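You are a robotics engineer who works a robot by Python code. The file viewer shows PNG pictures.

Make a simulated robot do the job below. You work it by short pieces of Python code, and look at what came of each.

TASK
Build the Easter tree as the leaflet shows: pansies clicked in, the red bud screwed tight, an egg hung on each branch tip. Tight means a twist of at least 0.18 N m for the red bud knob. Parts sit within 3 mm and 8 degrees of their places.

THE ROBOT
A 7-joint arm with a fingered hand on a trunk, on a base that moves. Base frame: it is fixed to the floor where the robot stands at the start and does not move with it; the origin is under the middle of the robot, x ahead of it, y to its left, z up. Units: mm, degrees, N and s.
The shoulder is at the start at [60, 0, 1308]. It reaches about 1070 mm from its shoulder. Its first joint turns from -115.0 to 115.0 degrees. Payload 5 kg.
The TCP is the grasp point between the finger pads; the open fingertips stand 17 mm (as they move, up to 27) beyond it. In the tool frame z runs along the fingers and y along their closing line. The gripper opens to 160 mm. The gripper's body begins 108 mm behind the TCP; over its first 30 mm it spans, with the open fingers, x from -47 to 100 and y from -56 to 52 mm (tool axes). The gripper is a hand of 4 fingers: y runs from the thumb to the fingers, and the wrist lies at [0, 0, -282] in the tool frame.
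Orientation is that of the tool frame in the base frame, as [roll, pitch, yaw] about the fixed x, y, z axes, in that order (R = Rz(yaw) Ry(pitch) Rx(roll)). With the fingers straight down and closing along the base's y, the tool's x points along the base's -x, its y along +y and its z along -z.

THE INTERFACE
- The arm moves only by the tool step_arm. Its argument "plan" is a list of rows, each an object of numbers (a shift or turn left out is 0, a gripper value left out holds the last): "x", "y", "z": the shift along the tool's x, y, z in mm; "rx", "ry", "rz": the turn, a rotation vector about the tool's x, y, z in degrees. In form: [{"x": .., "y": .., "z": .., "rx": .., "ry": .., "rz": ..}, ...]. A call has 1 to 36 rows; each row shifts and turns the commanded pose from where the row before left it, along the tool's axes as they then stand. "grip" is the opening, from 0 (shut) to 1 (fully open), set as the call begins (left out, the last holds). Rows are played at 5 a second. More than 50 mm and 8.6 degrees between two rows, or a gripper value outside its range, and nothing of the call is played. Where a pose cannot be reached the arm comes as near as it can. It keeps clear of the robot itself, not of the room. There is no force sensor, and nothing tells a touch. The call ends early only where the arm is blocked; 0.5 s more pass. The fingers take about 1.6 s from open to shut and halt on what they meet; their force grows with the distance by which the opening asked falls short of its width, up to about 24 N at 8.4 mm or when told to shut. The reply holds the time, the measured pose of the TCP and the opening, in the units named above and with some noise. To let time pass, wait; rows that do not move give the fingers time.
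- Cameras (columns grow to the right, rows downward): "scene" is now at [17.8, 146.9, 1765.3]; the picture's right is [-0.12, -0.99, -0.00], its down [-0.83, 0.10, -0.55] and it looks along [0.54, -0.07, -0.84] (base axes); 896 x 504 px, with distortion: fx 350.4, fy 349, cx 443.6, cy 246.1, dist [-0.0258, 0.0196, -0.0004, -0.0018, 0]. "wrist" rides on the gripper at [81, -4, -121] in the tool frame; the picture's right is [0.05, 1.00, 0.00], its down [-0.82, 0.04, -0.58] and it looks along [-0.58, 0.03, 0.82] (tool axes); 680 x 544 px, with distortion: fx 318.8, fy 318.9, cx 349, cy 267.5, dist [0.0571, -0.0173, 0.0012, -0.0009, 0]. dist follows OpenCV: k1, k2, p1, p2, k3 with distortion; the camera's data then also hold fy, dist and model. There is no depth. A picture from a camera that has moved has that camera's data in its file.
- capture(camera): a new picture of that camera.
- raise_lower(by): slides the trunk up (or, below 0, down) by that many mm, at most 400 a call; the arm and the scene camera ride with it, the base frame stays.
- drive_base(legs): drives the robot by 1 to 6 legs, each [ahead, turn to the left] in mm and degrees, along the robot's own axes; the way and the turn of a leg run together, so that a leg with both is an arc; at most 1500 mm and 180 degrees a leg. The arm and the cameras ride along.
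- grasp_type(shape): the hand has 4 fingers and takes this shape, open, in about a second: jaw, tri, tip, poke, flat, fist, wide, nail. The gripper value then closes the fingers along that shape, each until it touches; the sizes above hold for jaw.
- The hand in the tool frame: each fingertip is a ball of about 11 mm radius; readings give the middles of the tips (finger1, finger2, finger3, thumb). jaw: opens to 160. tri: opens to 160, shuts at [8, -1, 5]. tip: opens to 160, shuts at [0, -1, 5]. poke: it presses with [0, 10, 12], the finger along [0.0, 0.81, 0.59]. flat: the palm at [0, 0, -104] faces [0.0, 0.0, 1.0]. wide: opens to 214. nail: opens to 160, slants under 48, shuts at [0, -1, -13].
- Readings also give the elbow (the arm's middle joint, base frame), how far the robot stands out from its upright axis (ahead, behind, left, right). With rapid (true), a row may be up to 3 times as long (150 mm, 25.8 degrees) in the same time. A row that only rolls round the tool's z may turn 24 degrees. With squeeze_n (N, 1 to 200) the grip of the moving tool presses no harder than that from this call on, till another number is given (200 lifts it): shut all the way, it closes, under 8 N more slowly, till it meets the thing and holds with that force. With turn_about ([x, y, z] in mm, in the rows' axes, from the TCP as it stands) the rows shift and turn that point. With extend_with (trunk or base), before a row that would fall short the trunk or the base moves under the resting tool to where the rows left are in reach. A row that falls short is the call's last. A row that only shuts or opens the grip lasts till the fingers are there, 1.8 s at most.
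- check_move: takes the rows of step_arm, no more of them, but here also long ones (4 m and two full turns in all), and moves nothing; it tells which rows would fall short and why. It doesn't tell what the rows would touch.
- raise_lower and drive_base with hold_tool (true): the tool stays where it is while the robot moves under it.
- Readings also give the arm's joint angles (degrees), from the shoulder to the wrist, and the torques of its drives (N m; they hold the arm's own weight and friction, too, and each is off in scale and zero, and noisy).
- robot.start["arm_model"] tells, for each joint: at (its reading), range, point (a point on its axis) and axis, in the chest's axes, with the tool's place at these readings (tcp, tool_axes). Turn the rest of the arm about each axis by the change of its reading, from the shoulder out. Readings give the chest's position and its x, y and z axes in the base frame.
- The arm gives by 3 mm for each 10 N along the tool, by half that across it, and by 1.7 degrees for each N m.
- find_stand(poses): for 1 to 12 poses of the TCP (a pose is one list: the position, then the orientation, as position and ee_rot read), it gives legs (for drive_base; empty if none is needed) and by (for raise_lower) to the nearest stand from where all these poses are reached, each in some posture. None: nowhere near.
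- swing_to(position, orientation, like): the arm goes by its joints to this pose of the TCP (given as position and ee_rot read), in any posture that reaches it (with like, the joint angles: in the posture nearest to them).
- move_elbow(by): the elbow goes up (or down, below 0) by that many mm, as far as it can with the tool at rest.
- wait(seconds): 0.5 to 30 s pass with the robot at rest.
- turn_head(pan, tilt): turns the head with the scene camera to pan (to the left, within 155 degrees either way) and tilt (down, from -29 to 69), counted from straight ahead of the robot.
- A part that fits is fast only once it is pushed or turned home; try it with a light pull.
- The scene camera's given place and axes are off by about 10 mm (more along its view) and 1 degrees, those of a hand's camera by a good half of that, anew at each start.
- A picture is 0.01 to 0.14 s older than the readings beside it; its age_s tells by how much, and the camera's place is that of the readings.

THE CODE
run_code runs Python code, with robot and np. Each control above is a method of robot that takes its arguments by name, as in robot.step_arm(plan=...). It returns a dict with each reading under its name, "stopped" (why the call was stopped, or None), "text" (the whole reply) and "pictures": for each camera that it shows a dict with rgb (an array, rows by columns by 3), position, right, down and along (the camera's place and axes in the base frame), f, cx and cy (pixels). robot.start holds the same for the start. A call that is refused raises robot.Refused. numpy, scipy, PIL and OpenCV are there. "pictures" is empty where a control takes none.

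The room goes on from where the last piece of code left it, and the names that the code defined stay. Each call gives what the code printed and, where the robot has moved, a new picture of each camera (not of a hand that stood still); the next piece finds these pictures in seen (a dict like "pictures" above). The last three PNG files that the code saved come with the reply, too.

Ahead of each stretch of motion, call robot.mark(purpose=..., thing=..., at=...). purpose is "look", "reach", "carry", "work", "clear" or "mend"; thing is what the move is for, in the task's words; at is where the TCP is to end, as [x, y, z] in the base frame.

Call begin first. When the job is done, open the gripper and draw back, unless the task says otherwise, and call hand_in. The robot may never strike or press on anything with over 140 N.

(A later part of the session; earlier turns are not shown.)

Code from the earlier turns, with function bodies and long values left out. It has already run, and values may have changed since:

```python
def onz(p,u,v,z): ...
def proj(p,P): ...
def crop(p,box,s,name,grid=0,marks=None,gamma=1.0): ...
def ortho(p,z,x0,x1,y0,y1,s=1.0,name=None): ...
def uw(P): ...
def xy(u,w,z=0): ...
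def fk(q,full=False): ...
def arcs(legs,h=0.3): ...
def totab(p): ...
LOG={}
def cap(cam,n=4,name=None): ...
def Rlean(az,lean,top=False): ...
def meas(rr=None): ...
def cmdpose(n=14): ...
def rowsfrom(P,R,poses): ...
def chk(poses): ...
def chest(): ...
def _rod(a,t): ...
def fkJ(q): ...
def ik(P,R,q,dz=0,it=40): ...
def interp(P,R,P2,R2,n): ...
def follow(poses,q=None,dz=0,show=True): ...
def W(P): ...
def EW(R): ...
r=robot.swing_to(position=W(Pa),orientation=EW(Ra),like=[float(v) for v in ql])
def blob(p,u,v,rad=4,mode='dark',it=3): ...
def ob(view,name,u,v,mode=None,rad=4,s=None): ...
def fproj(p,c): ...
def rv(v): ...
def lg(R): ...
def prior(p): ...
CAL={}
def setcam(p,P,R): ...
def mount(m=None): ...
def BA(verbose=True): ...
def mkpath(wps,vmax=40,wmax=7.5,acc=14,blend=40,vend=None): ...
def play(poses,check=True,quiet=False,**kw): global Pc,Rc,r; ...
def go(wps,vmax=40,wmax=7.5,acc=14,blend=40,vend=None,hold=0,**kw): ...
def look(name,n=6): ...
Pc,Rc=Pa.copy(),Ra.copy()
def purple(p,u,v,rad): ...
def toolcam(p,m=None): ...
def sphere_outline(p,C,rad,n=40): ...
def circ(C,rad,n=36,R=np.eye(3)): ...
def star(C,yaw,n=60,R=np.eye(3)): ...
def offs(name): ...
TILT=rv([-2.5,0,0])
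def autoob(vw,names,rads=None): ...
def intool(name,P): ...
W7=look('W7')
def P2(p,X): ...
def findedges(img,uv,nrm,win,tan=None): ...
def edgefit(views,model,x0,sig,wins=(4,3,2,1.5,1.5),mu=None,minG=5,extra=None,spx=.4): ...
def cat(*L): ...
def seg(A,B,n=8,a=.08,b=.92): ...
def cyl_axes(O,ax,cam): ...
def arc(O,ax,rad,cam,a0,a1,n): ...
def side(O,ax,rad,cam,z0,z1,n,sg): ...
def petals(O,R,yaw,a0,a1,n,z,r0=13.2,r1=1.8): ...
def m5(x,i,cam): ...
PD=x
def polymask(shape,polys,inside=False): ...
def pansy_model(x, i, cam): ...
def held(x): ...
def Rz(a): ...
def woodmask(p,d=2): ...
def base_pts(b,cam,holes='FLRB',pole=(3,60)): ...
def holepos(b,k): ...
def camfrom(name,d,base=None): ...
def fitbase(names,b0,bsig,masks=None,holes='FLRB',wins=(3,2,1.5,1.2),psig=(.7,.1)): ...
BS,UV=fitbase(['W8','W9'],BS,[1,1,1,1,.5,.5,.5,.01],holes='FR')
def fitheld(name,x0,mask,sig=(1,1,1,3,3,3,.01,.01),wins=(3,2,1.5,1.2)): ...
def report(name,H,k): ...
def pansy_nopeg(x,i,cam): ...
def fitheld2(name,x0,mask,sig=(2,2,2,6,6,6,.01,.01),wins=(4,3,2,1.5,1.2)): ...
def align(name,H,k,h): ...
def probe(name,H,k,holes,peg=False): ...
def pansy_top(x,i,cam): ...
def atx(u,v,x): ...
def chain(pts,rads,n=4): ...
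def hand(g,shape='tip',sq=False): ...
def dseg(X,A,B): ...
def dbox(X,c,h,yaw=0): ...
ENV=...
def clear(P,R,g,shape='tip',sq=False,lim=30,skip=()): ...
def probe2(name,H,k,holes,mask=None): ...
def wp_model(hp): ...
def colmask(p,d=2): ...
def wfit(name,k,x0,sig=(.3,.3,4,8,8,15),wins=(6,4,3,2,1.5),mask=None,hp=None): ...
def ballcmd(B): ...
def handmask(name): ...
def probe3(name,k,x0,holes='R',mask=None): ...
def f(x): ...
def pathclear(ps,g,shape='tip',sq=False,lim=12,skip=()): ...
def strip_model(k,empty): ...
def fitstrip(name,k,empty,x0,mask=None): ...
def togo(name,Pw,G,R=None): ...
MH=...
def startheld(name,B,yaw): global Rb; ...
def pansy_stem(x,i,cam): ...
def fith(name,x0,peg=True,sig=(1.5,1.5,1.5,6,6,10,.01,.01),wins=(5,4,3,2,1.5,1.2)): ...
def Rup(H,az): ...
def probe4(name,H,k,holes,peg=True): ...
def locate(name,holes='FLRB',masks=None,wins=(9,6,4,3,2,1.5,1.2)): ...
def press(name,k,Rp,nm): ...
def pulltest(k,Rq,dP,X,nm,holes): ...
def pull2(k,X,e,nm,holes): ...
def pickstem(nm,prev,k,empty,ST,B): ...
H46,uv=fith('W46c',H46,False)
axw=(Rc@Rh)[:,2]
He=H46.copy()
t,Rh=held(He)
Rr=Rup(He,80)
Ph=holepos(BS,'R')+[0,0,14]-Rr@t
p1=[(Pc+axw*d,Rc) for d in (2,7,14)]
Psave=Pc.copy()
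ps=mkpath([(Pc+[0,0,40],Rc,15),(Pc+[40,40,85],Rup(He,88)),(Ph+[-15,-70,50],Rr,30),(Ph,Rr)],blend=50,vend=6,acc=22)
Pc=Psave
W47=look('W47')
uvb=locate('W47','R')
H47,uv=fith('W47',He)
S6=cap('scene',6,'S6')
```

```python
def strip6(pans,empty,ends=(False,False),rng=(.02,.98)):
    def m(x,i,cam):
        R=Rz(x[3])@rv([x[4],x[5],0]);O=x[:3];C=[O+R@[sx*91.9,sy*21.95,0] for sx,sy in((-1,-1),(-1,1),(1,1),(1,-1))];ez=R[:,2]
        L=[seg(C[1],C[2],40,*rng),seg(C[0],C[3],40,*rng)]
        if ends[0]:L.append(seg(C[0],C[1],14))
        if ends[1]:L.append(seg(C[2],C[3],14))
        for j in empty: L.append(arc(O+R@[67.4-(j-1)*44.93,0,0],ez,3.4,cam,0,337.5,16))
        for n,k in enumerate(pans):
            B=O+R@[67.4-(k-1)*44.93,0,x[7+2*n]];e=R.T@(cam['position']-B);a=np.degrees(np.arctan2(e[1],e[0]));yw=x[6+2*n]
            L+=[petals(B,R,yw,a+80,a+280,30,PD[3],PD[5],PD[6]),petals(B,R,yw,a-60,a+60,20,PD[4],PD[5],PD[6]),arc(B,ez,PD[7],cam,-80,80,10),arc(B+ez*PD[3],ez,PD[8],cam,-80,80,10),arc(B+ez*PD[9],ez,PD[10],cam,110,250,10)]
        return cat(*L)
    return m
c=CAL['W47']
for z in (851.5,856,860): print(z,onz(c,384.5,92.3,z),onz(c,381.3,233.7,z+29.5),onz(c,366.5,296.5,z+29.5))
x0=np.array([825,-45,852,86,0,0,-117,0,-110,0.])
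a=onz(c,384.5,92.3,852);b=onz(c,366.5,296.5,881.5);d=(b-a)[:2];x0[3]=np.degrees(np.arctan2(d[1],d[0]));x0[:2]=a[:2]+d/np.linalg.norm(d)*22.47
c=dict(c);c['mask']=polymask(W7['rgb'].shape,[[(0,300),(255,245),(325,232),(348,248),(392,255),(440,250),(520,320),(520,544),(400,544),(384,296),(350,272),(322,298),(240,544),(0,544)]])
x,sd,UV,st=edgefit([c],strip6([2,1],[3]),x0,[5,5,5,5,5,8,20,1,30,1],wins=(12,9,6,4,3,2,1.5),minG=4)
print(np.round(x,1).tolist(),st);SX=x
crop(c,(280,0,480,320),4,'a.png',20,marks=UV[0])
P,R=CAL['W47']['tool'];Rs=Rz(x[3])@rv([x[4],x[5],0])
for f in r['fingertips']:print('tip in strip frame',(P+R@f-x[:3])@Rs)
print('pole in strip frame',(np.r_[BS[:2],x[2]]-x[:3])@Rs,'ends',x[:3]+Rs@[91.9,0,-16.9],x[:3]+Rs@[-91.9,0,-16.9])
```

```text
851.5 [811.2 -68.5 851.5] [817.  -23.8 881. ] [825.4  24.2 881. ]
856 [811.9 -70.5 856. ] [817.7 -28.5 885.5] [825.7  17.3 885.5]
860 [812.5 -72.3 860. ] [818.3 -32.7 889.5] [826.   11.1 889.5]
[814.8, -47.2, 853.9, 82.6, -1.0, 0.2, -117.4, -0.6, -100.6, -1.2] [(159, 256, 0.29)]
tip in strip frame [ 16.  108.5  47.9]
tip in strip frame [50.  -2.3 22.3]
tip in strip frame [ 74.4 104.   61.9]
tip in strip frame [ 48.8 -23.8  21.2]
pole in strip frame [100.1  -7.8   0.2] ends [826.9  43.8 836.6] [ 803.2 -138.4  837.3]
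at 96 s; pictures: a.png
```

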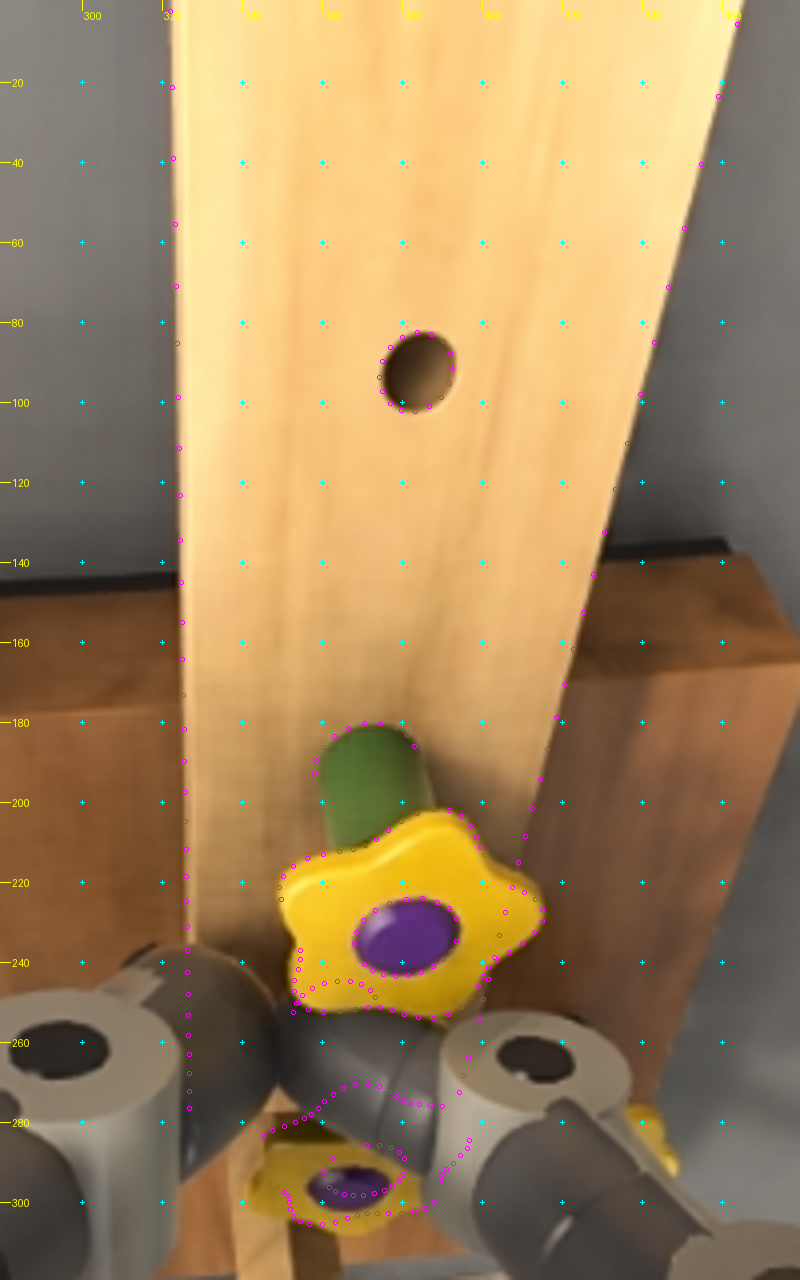

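```python
Rs=Rz(SX[3]);ex=Rs[:,0]
robot.mark(purpose='mend',thing='pansy strip',at=W(Pc-14*ex+[0,0,5.5]))
Z0=Pc.copy();ps=[]
for a in (1.5,4,7,10,13,15.5,17.5,19):
    t=np.radians(a);d=np.array([24*np.cos(t)-39*np.sin(t)-24,24*np.sin(t)+39*np.cos(t)-39]);ps.append((Z0+ex*d[0]+[0,0,d[1]],Rc))
play(ps)
W48=look('W48');uvb=locate('W48','')
crop(W48,(180,0,560,340),3.2,'a.png',20,marks=uvb)
```

```text
t 98.6 8 rows; cmd [831.6 -15.2 887.3] err [-0.7  0.1  1.9] [-0.02, 0.11, 0.13] open 0.0 q [-23.8, 58.4, -21.7, 98.4, -108.2, -49.3, -16.7] tips [0.7, 9.5, 6.8] [-0.4, -7.7, 3.9]
[835.41, 51.02, 834.76, -4.31, 74.38, 51.82, 3.39, 6.0] [(72, 120, 0.15)] [[1.0, 0.91, 0.03, -0.13, 0.03, 0.06]]
at 99 s; pictures: scene, wrist, a.png
```

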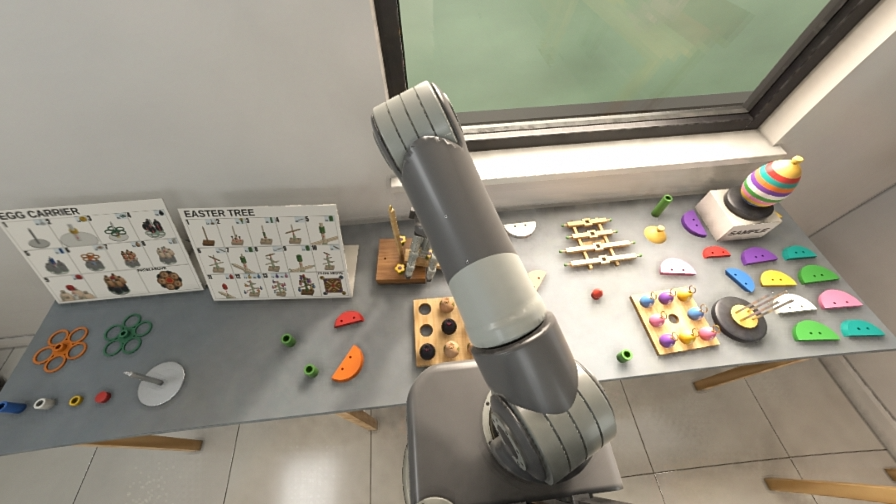

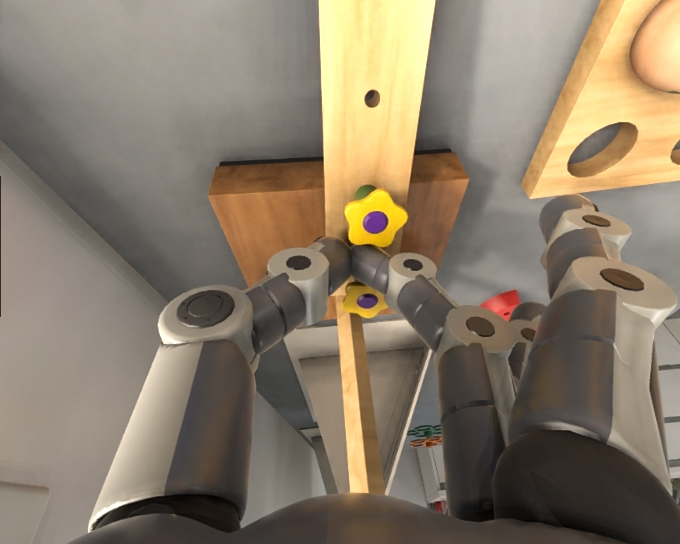

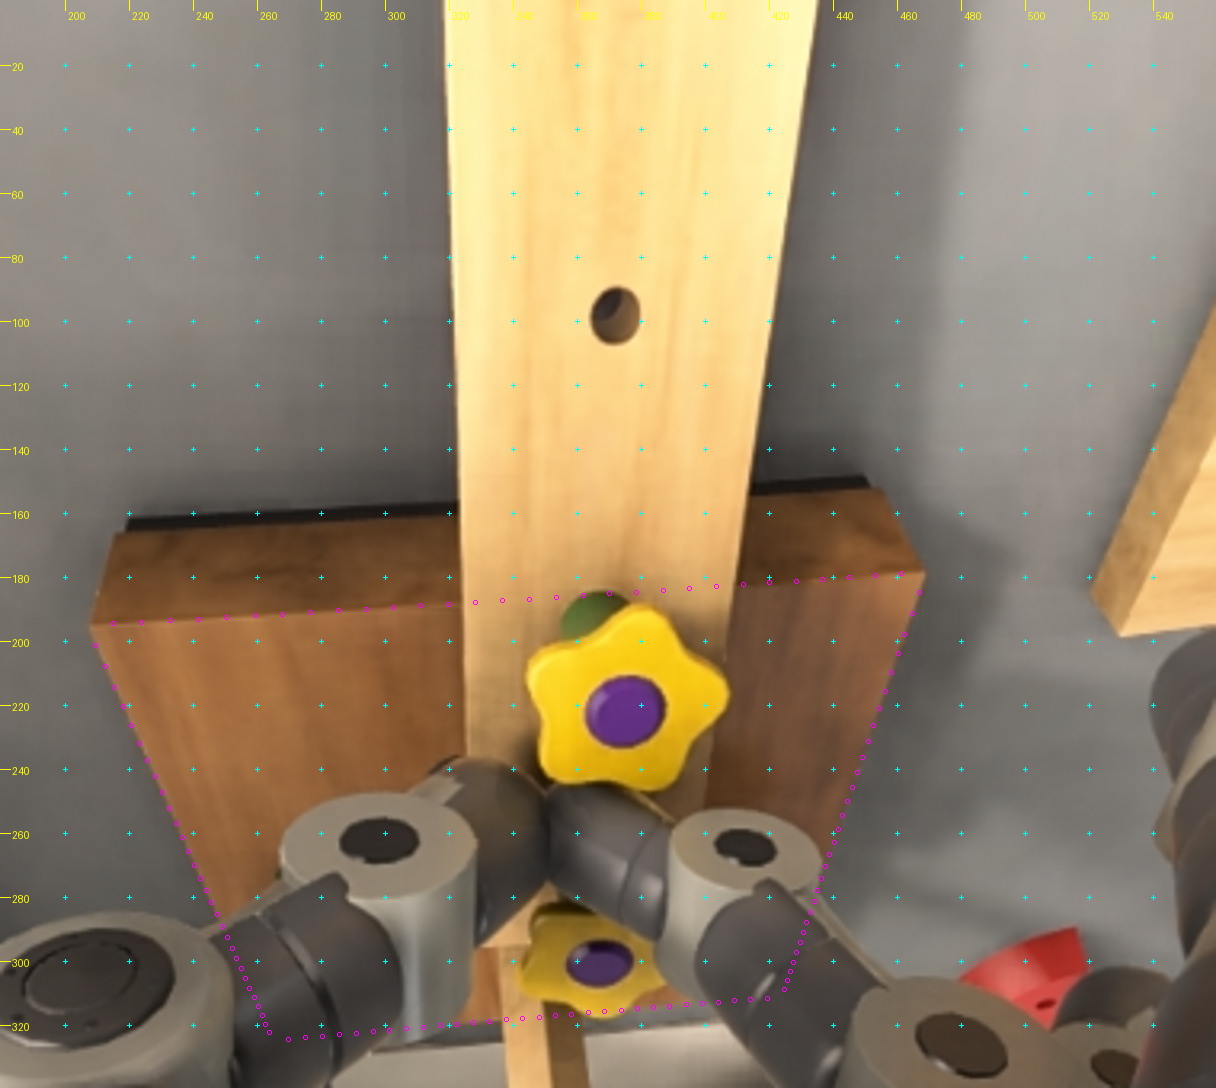

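```python
c=dict(CAL['W48']);c['mask']=polymask(W7['rgb'].shape,[[(0,300),(255,245),(325,232),(348,243),(392,250),(440,250),(520,320),(520,544),(400,544),(384,296),(350,272),(322,298),(240,544),(0,544)]])
piv=SX[:3]-[0,0,1.5]+Rs@[26,0,-17]
x0=SX.copy();x0[5]=-17;x0[4]=0;x0[7]=x0[9]=0;x0[:3]=piv+Rs@rv([0,-17,0])@[-26,0,17]
x,sd,UV,st=edgefit([c],strip6([2,1],[3]),x0,[5,5,5,5,5,5,20,.5,30,.5],wins=(12,9,6,4,3,2,1.5),minG=4)
print(np.round(x,1).tolist(),st);SX2=x
crop(c,(280,0,480,330),4,'a.png',20,marks=UV[0])
P,R=CAL['W48']['tool'];Rs2=Rz(x[3])@rv([x[4],x[5],0])
for f in r['fingertips']:print('tip in strip frame',(P+R@f-x[:3])@Rs2)
print('ends',x[:3]+Rs2@[91.9,0,-16.9],x[:3]+Rs2@[-91.9,0,-16.9])
```

```text
[814.3, -50.0, 846.0, 82.5, 0.5, -15.2, -116.6, -0.0, -140.4, 1.1] [(175, 256, 0.32)]
tip in strip frame [20.9 84.2 35.5]
tip in strip frame [47.  -3.  25.2]
tip in strip frame [80.4 89.4 39.7]
tip in strip frame [ 47.4 -20.4  26.5]
ends [826.5  42.3 853.8] [ 803.  -133.5  805.6]
at 99 s; pictures: a.png
```

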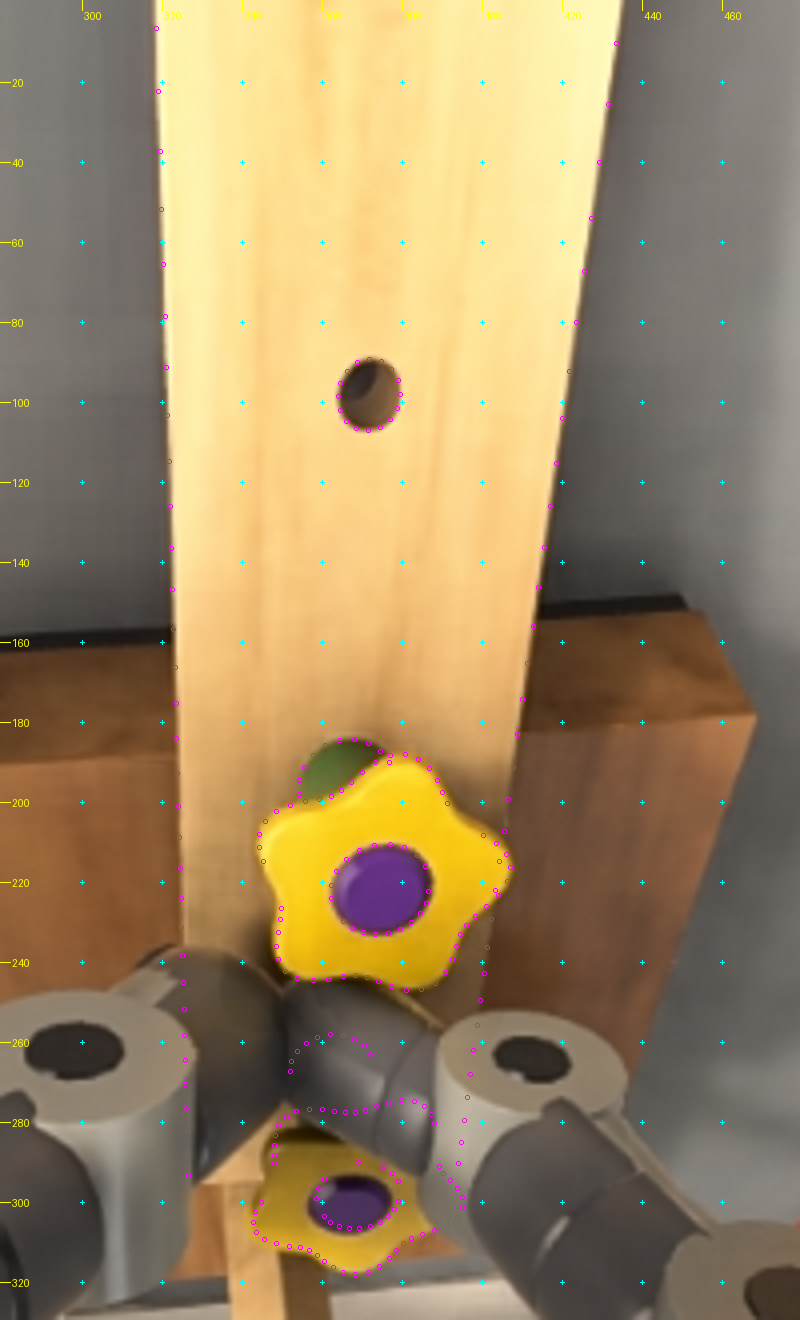

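```python
Z0=Pc.copy()
ps=mkpath([(Z0+[0,0,25],Rc),(Z0+[-5,-25,45],Rc)],vmax=15,acc=7,blend=12)
play([(Z0,Rc)]*3+ps,grip=62/160)
W49=look('W49');uvb=locate('W49','')
c=dict(CAL['W49']);x0=SX2.copy();x0[5]=-17;x0[2]-=1.5
x,sd,UV,st=edgefit([c],strip6([2,1],[3],(False,True)),x0,[5,5,5,5,5,5,20,.5,30,2],wins=(12,9,6,4,3,2,1.5),minG=4)
print(np.round(x,1).tolist(),st);SX3=x;Rs2=Rz(x[3])@rv([x[4],x[5],0]);print('ends',x[:3]+Rs2@[91.9,0,-16.9],x[:3]+Rs2@[-91.9,0,-16.9])
crop(c,(260,0,480,330),4,'a.png',20,marks=UV[0])
```

```text
t 101.7 10 rows; cmd [826.6 -40.2 932.3] err [1.5 0.1 0.2] [-0.02, 0.11, 0.13] open 62.1 q [-23.3, 52.8, -24.1, 101.9, -110.2, -52.6, -15.7] tips [-0.2, 41.7, 6.0] [0.0, -44.1, 3.6]
[835.41, 51.02, 834.76, -4.31, 74.38, 51.82, 3.39, 6.0] [(89, 120, 0.19)] [[0.89, 1.39, -0.15, -0.07, 0.05, 0.13]]
[814.5, -49.3, 843.6, 84.2, 0.2, -18.1, -136.5, 0.8, -152.0, -2.5] [(251, 270, 0.26)]
ends [823.9  42.8 856.1] [ 806.  -130.9  798.9]
at 102 s; pictures: scene, wrist, a.png
```

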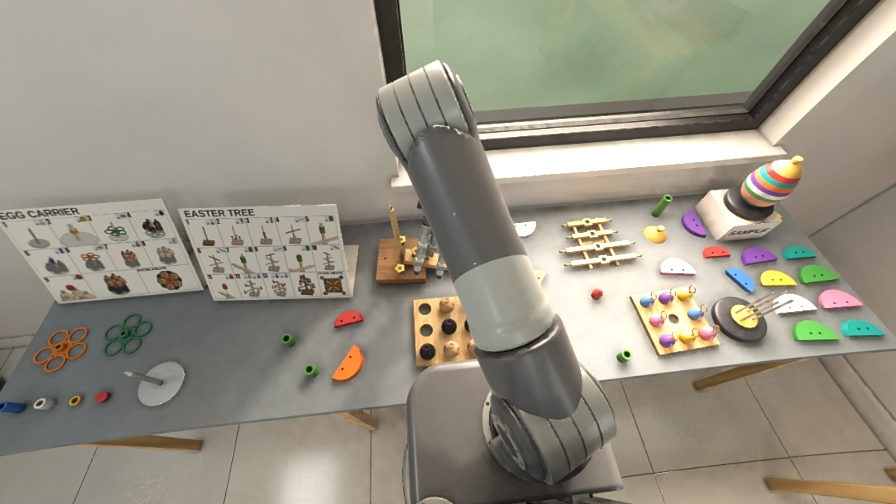

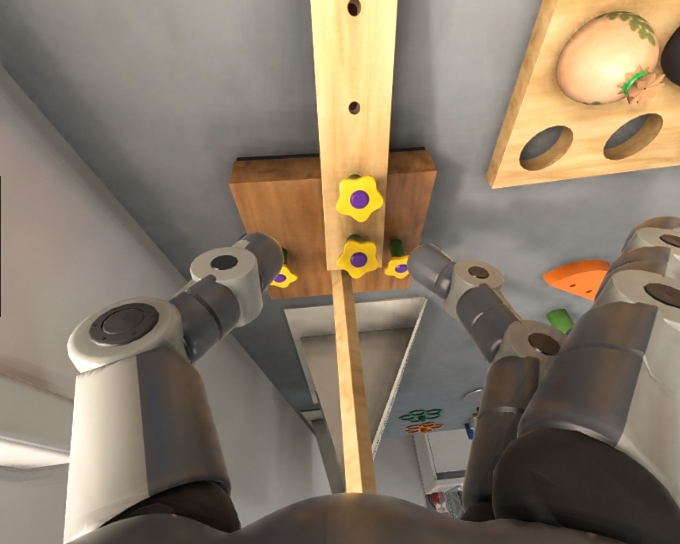

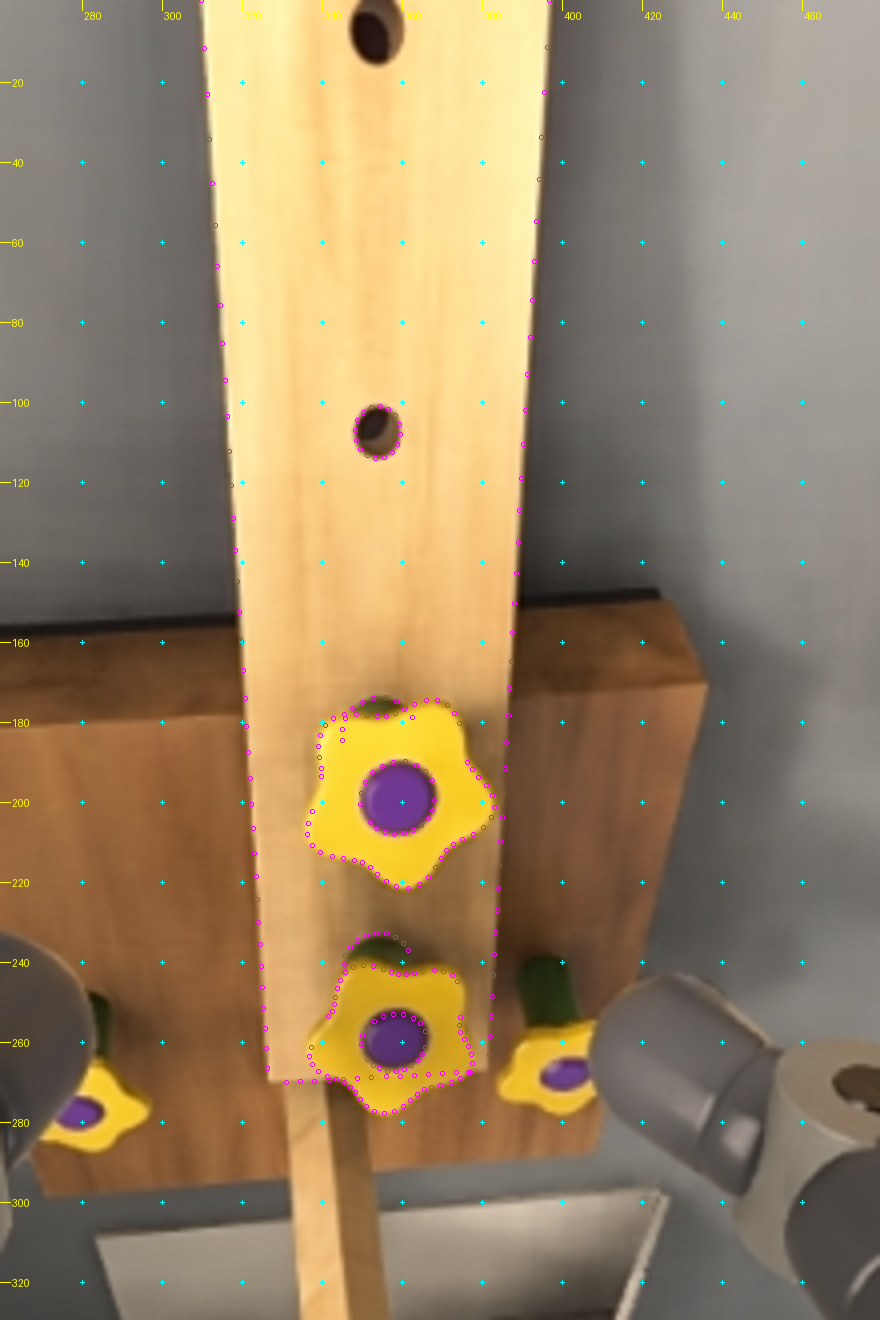

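```python
Gj=np.array([0,0,4.9]);Rj=Rlean(84.2,18.1)@rv([-1.8,0,0])
Pw=SX3[:3]+Rs2@[-18,0,-3.8];Pj=togo('W49',Pw,Gj,Rj)
robot.mark(purpose='mend',thing='pansy strip',at=W(Pj))
print(clear(Pc,Rc,160,'jaw',lim=20),clear(Pj,Rj,66,'jaw',lim=20))
r=robot.grasp_type(shape='jaw')
ps=mkpath([(Pj-Rj[:,2]*55,Rj),(Pj,Rj)],vmax=16,acc=6,blend=25,vend=4);print(len(ps),pathclear(ps,66,'jaw'),pathclear(ps[:4],130,'jaw'))
play(ps,grip=64/160)
W50=look('W50');locate('W50','')
print(intool('W50',Pw),r['fingertips'])
m=strip6([2,1],[3],(False,True));crop(W50,(200,60,520,400),3.5,'a.png',20,marks=proj(CAL['W50'],m(SX3,0,CAL['W50'])[0]))
```

```text
{} {'finger-figs': 18.8, 'f1-table': 14.6, 'f1-figs': 16.7, 'f3-base': 6.1}
11 {'f3-base': 6.1} {}
t 105.3 11 rows; cmd [811.  -67.5 838.9] err [ 1.2 -1.   0.2] [0.22, 0.17, -0.04] open 63.9 q [-14.8, 61.4, -17.0, 103.3, -99.5, -41.4, -41.6] tips [-0.5, 42.3, 6.7] [-0.3, -44.3, 3.5]
[835.41, 51.02, 834.76, -4.31, 74.38, 51.82, 3.39, 6.0] [(71, 120, 0.15)] [[0.4, 0.87, 0.12, -0.1, -0.13, 0.06]]
[-0.7 -0.4  5.5] [[30.2, 41.7, 5.9], [-0.5, 42.3, 6.7], [-30.6, 41.9, 6.7], [-0.3, -44.3, 3.5]]
at 105 s; pictures: scene, wrist, a.png
```

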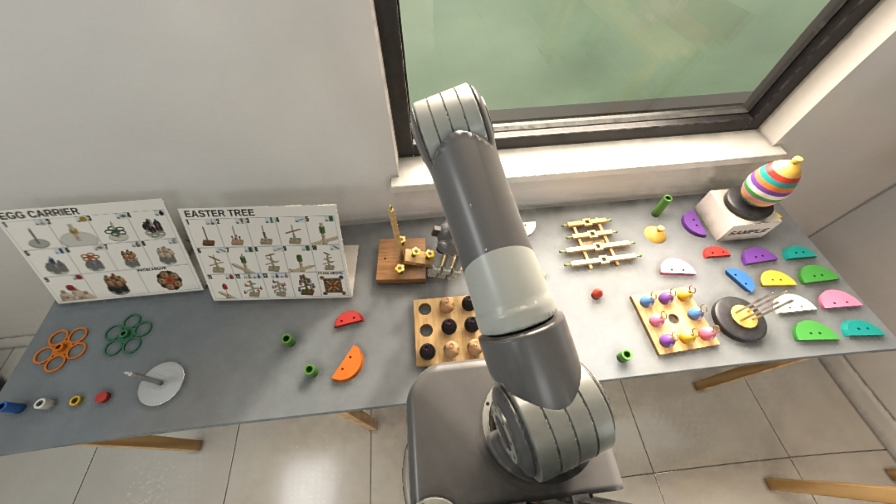

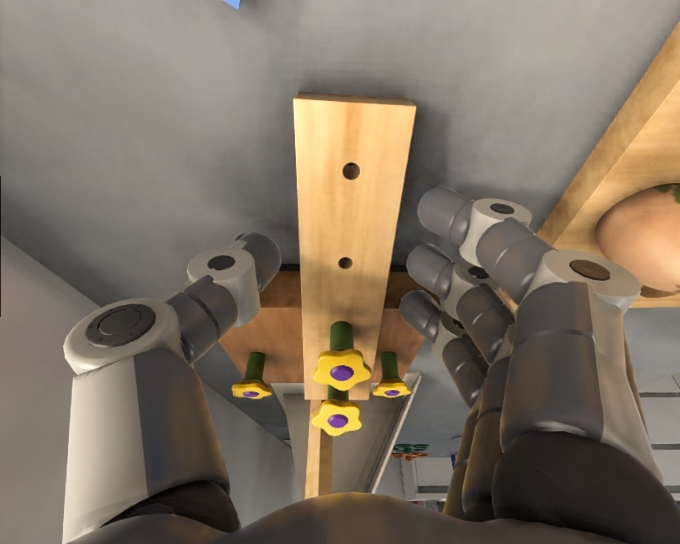

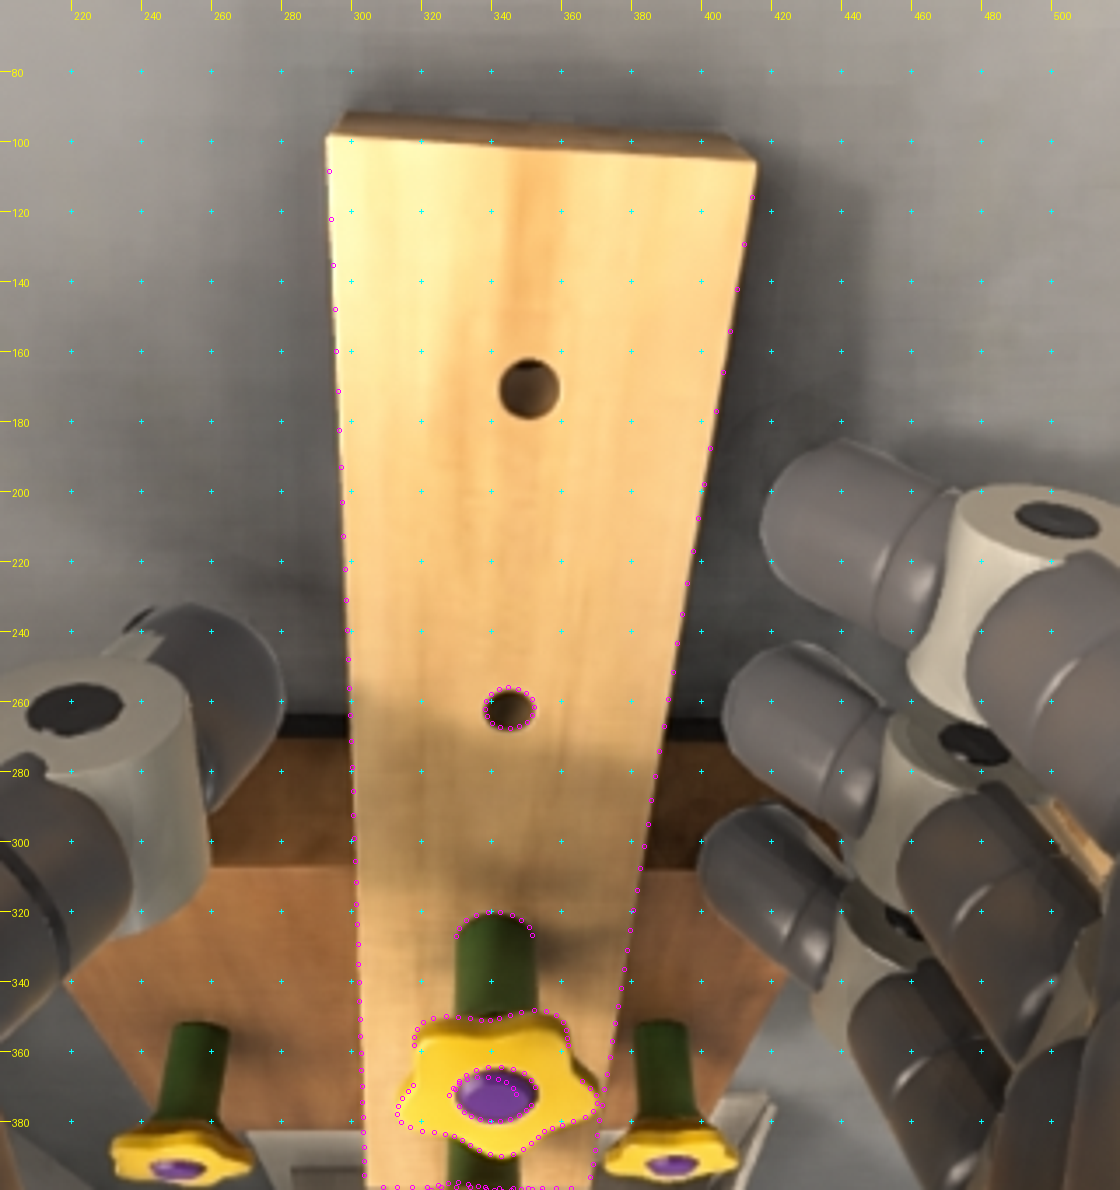

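```python
play([(Pc+Rc@[0,0,1.5],Rc)]*2,grip=54/160,quiet=True)
play([(Pc,Rc)],grip=0,squeeze_n=14)
Z0=Pc.copy();ex=Rz(84.2)[:,0]
go([(Z0+[0,0,22]-8*ex,Rc)],vmax=10,acc=5)
W51=look('W51');locate('W51','R')
c=dict(CAL['W51']);x0=SX3.copy();x0[:3]+=Pc-Z0
x,sd,UV,st=edgefit([c],strip6([2],[3,4],(True,False),(.02,.6)),x0[:8],[5,5,5,5,5,5,20,2],wins=(12,9,6,4,3,2,1.5),minG=4)
print(np.round(x,1).tolist(),st,r['fingertips']);SX4=x
crop(c,(200,60,520,450),3,'a.png',20,marks=UV[0])
```

```text
t 107.3 1 rows; cmd [811.  -67.  837.5] err [-0.2 -0.4  0.9] [0.22, 0.17, -0.04] open 40.5 q [-14.8, 61.6, -16.9, 103.3, -99.4, -41.3, -41.7] tips [0.4, 29.9, 5.8] [-0.2, -33.8, 4.0]
t 108.5 5 rows; cmd [810.2 -75.  859.5] err [-0.1 -0.3  0.4] [0.21, 0.07, -0.17] open 39.7 q [-15.0, 58.8, -18.1, 105.0, -100.7, -42.6, -40.4] tips [0.4, 29.9, 5.8] [-0.1, -32.1, 4.6]
[835.41, 51.02, 834.76, -4.31, 74.38, 51.82, 3.39, 6.0] [(49, 136, 0.17)] [[0.24, -0.05, -0.42, 0.09, -0.2, 0.04]]
[812.9, -57.2, 865.0, 84.1, 0.1, -17.9, -137.9, 0.5] [(206, 206, 0.19)] [[29.5, 29.9, 5.5], [0.4, 29.9, 5.8], [-30.3, 29.7, 6.2], [-0.1, -32.1, 4.6]]
at 109 s; pictures: scene, wrist, a.png
```

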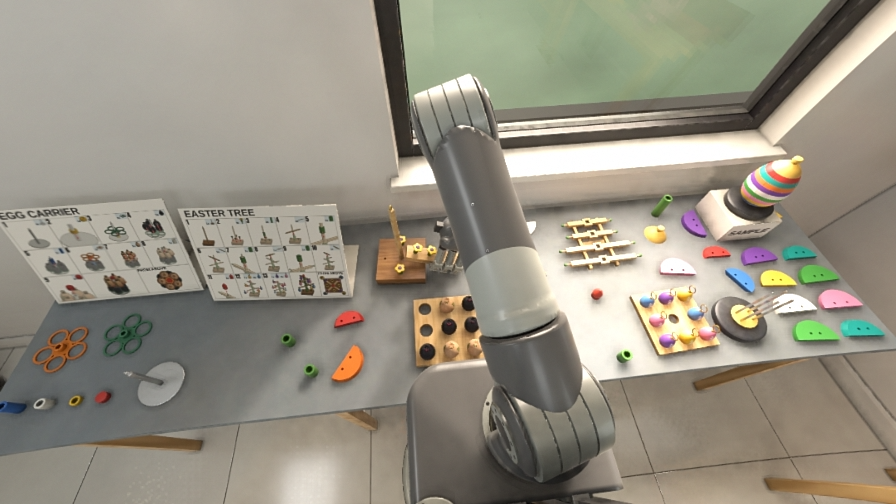

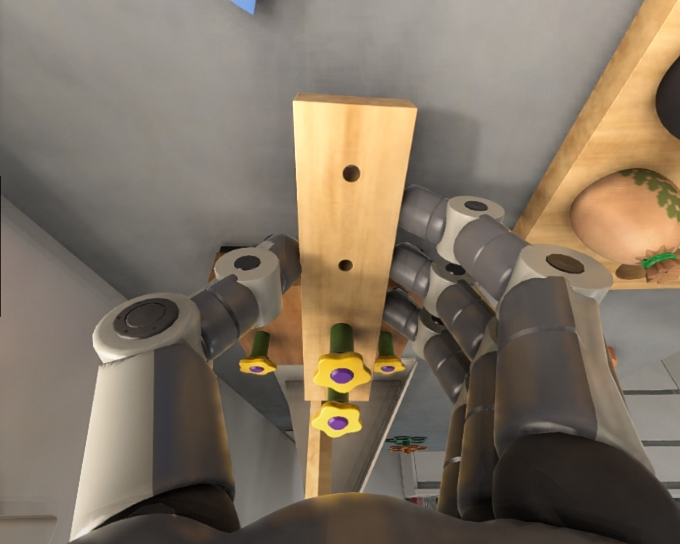

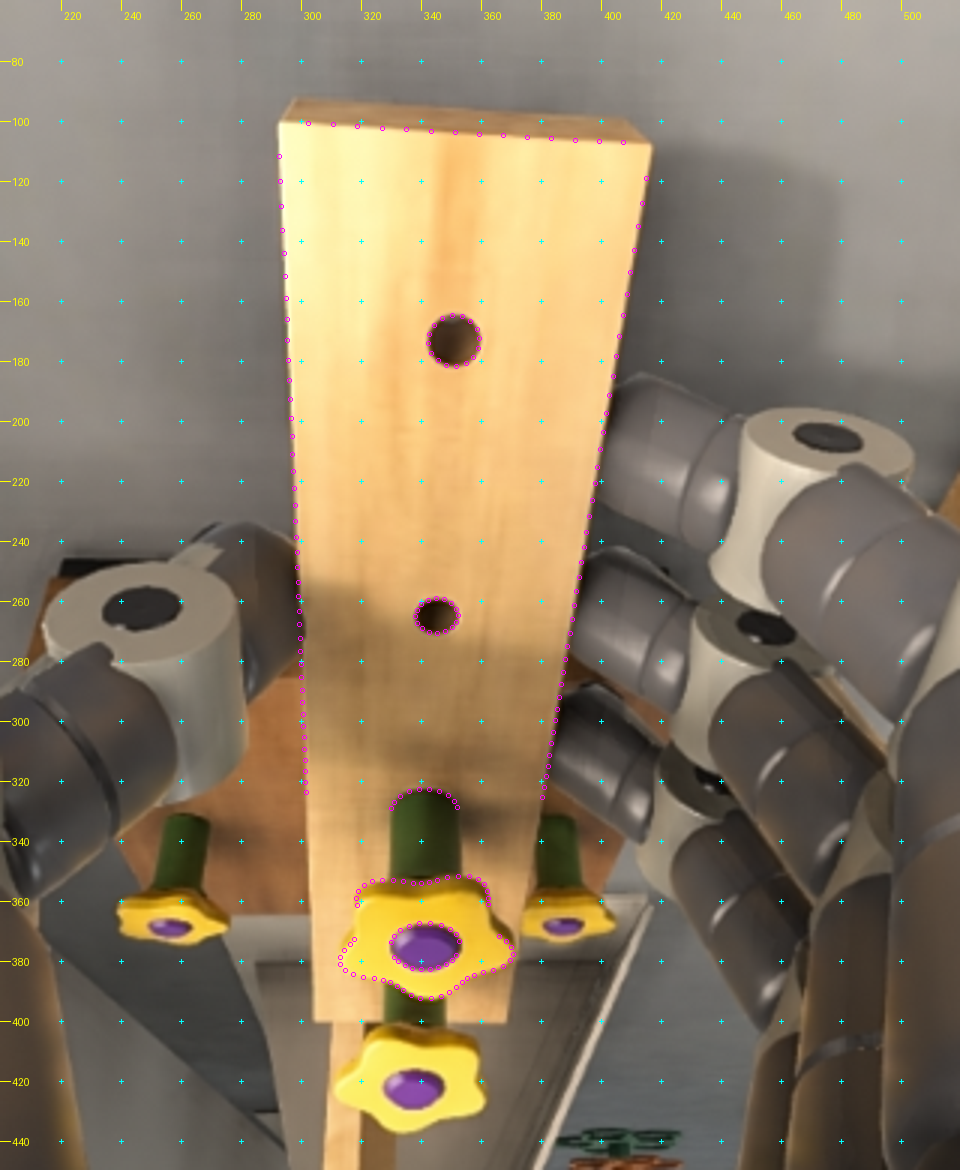

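```python
P,R=CAL['W51']['tool'];st_t=R.T@(SX4[:3]-P);st_R=R.T@Rz(SX4[3])@rv([SX4[4],SX4[5],0]);print(st_t)
def spose(c,yaw,pitch=0):
    R=Rz(yaw)@rv([0,pitch,0])@st_R.T;return np.array(c,float)-R@st_t,R
wps=[spose([808,-110,905],85,-8),spose([770,-330,925],90),spose([590,-431,900],96),spose([583.7,-431.3,824],96)]
ps=mkpath(wps,blend=50,vend=6);print(len(ps),pathclear(ps,40,'jaw',lim=15))
o={}
for P,R in ps:
    X=P+(st_t+np.array([[sx,sy,-17] for sx in np.linspace(-92,92,9) for sy in(-22,22)])@st_R.T)@R.T
    for k,f in ENV.items():o[k]=min(o.get(k,999),round(float(f(X).min())))
print(o)
robot.mark(purpose='mend',thing='pansy strip',at=W(spose([583.7,-431.3,817],96)[0]))
play(ps)
W52=look('W52')
P,R=CAL['W52']['tool'];x0=np.r_[P+R@st_t,96,0,0,SX4[6],0]
x,sd,UV,st=edgefit([CAL['W52']],strip6([2],[3,4],(True,False),(.02,.6)),x0,[5,5,5,5,5,5,20,2],wins=(6,4,3,2,1.5),minG=4);print(np.round(x,1).tolist(),st)
```

```text
[-19.3  -0.2   0.2]
19 {'thumb-table': 6.6, 'finger-table': 8.3, 'f1-table': 8.1, 'f3-table': 8.6}
{'table': 7, 'pole': 16, 'base': 28, 'sill': 177, 'wall': 202, 'pF': 19, 'figs': 22, 'eggs': 103, 'leaf': 173, 'pB': 37}
t 112.6 19 rows; cmd [ 585.5 -450.5  824.1] err [ 1.5  0.  -0.3] [-0.06, 0.1, 0.11] open 39.7 q [24.0, 59.0, -21.7, 120.3, -97.7, -21.0, -113.0] tips [0.4, 29.9, 5.8] [-0.1, -32.1, 4.6]
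[585.0, -432.3, 824.0, 96.1, -0.1, 0.5, -137.1, 0.5] [(206, 206, 0.18)]
at 113 s; pictures: scene, wrist
```

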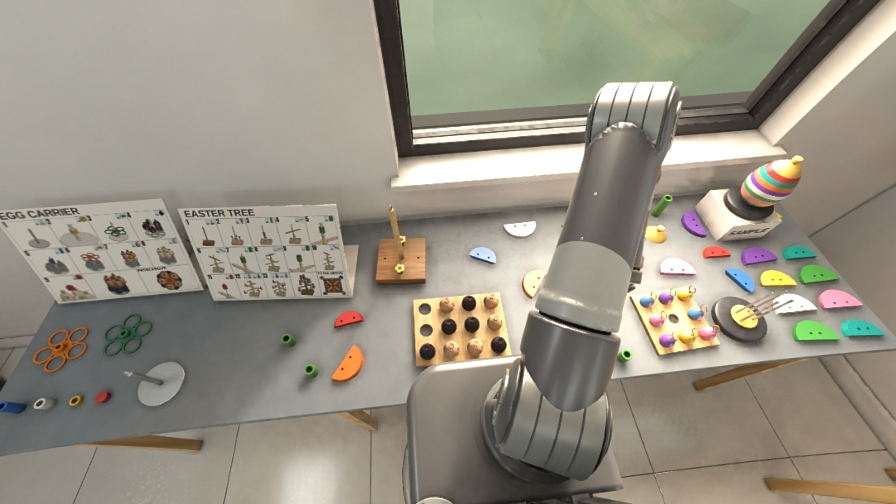

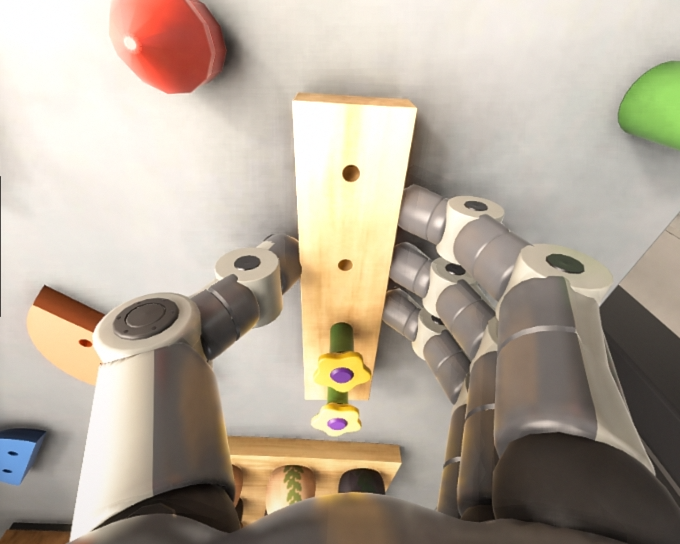

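```python
Z0=Pc.copy()
play([(Z0+[-.5,.5,-d],Rc) for d in (2.5,5,6.3,6.8)],quiet=True)
Rk=Rlean(94,15)@TILT;G=np.array([0.2,-0.8,4.9])
B2=np.array([584,-431.5,816.5])+Rz(96)@[22.47,0,0];Pk=B2+[0,0,27.2]-Rk@G
robot.mark(purpose='reach',thing='pansy',at=W(Pk))
Z0=Pc.copy();ps=mkpath([(Z0+[0,0,50],Rc),(Pk+[0,0,36],Rk)],vmax=22,acc=9,blend=20)
play([(Z0,Rc)]*2+ps,grip=62/160,quiet=True)
r=robot.grasp_type(shape='tip')
W53=look('W53')
ST,B2,uv=fitstrip('W53',2,[3,4],np.array([584,-431.5,816.5,96,SX4[6]+96+72,0,0]))
crop(W53,(270,0,420,320),3.5,'a.png',20,marks=uv);print(np.round(offs('W53'),2).tolist())
```

```text
[583.19, -430.97, 816.25, 95.72, 42.34, 0.01, -0.01] [0.04, 0.08, 0.17] [(158, 206, 0.17)] stem base [ 581.  -408.6  816.2] in tool [10.8 -1.6 52.4]
[[0.6, -1.35, 0.19], [-0.04, -0.13, 0.22]]
at 118 s; pictures: scene, wrist, a.png
```

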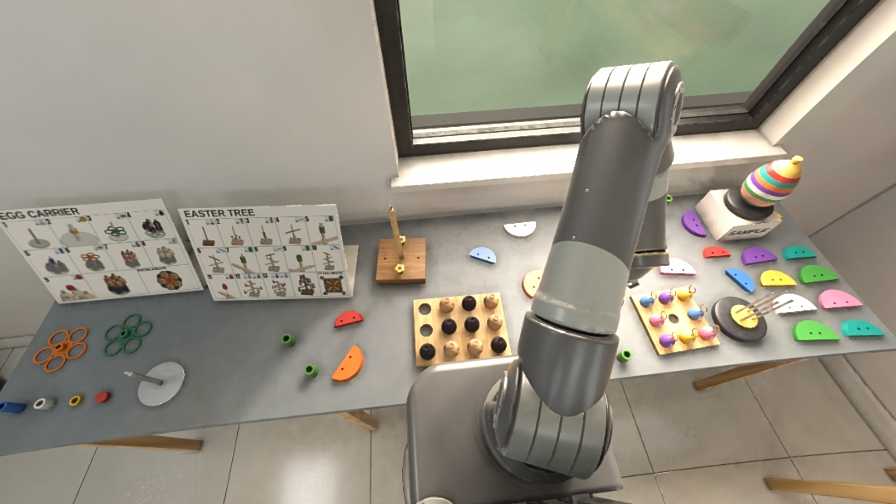

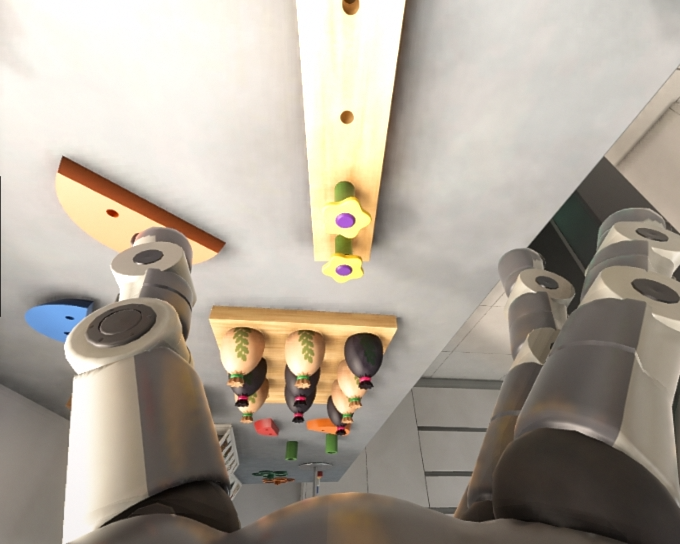

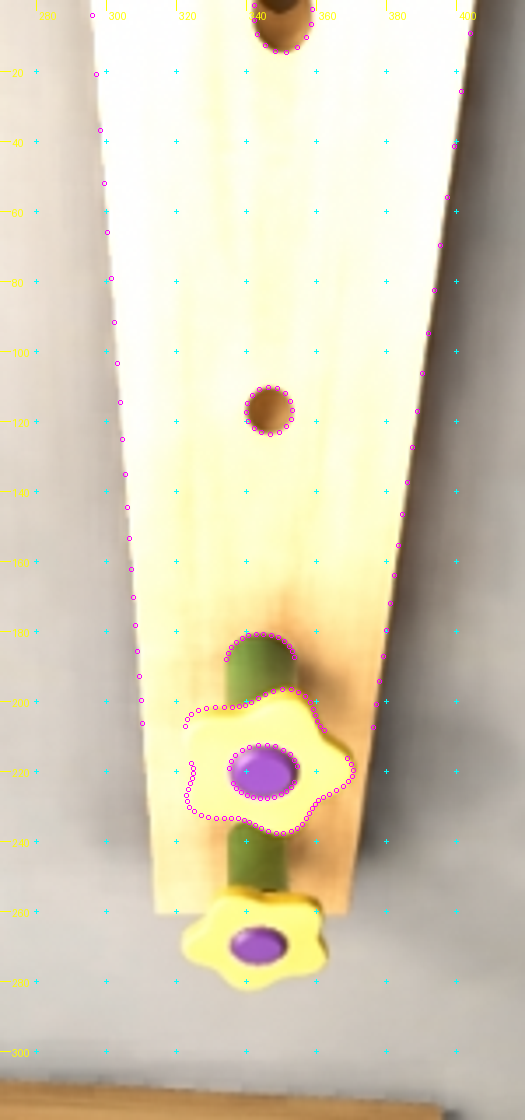

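```python
Gr=np.array([0.2,-0.8,4.7])
def pickrim(nm,prev,k,empty,ST,B,extra=0):
    Pk=togo(prev,B+[0,0,27.2],Gr)
    ps=mkpath([(Pk+[0,0,20],Rc),(Pk,Rc)],vmax=12,acc=5,vend=3,blend=10)
    play(ps+[ps[-1]]*extra,grip=36/160,quiet=True)
    look(nm+'a');ST,B,uv=fitstrip(nm+'a',k,empty,ST,MH)
    e=intool(nm+'a',B+[0,0,27.2])-Gr;print('off',e,r['opening']);assert np.linalg.norm(e)<3
    if np.linalg.norm(e)>.9:
        e=e*(1-.4/np.linalg.norm(e));play([(Pc+Rc@e,Rc)]*2,quiet=True)
    else: e=e*0
    play([(Pc,Rc)],grip=0,squeeze_n=2)
    look(nm+'b');H=startheld(nm+'a',B,ST[4]);H[:3]-=e;print(H[:3]);H,uv=fith(nm+'b',H,False)
    crop(LOG[nm+'b'],(290,200,410,320),8,'a.png',10,marks=uv);print(r['fingertips']);return ST,H
ST,H54=pickrim('W54','W53',2,[3,4],ST,B2,1)
```

```text
[582.73, -431.19, 816.24, 95.71, 41.31, -0.02, 0.09] [0.04, 0.05, 0.11] [(173, 206, 0.19)] stem base [ 580.5 -408.7  816.2] in tool [ 4.5 -0.8 15.8]
off [ 1.1  0.5 -0.7] 49.7
t 121.9 1 rows; cmd [ 579.6 -409.3  848.1] err [ 0.  -0.5  0.2] [0.01, -0.1, 0.27] open 24.0 q [23.0, 58.9, -26.3, 117.8, -108.2, -42.4, -92.1] tips [0.3, 21.8, 6.1] [0.1, -25.3, 4.1]
[ 0.5 -0.7  4.5]
held [0.83, -0.38, 4.54, 0.87, -0.01, -0.09] [(106, 108, 0.16)]
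[[29.8, 118.7, -8.7], [0.3, 21.8, 6.1], [-29.5, 118.2, -8.4], [0.1, -25.3, 4.1]]
at 122 s; pictures: scene, wrist, a.png
```

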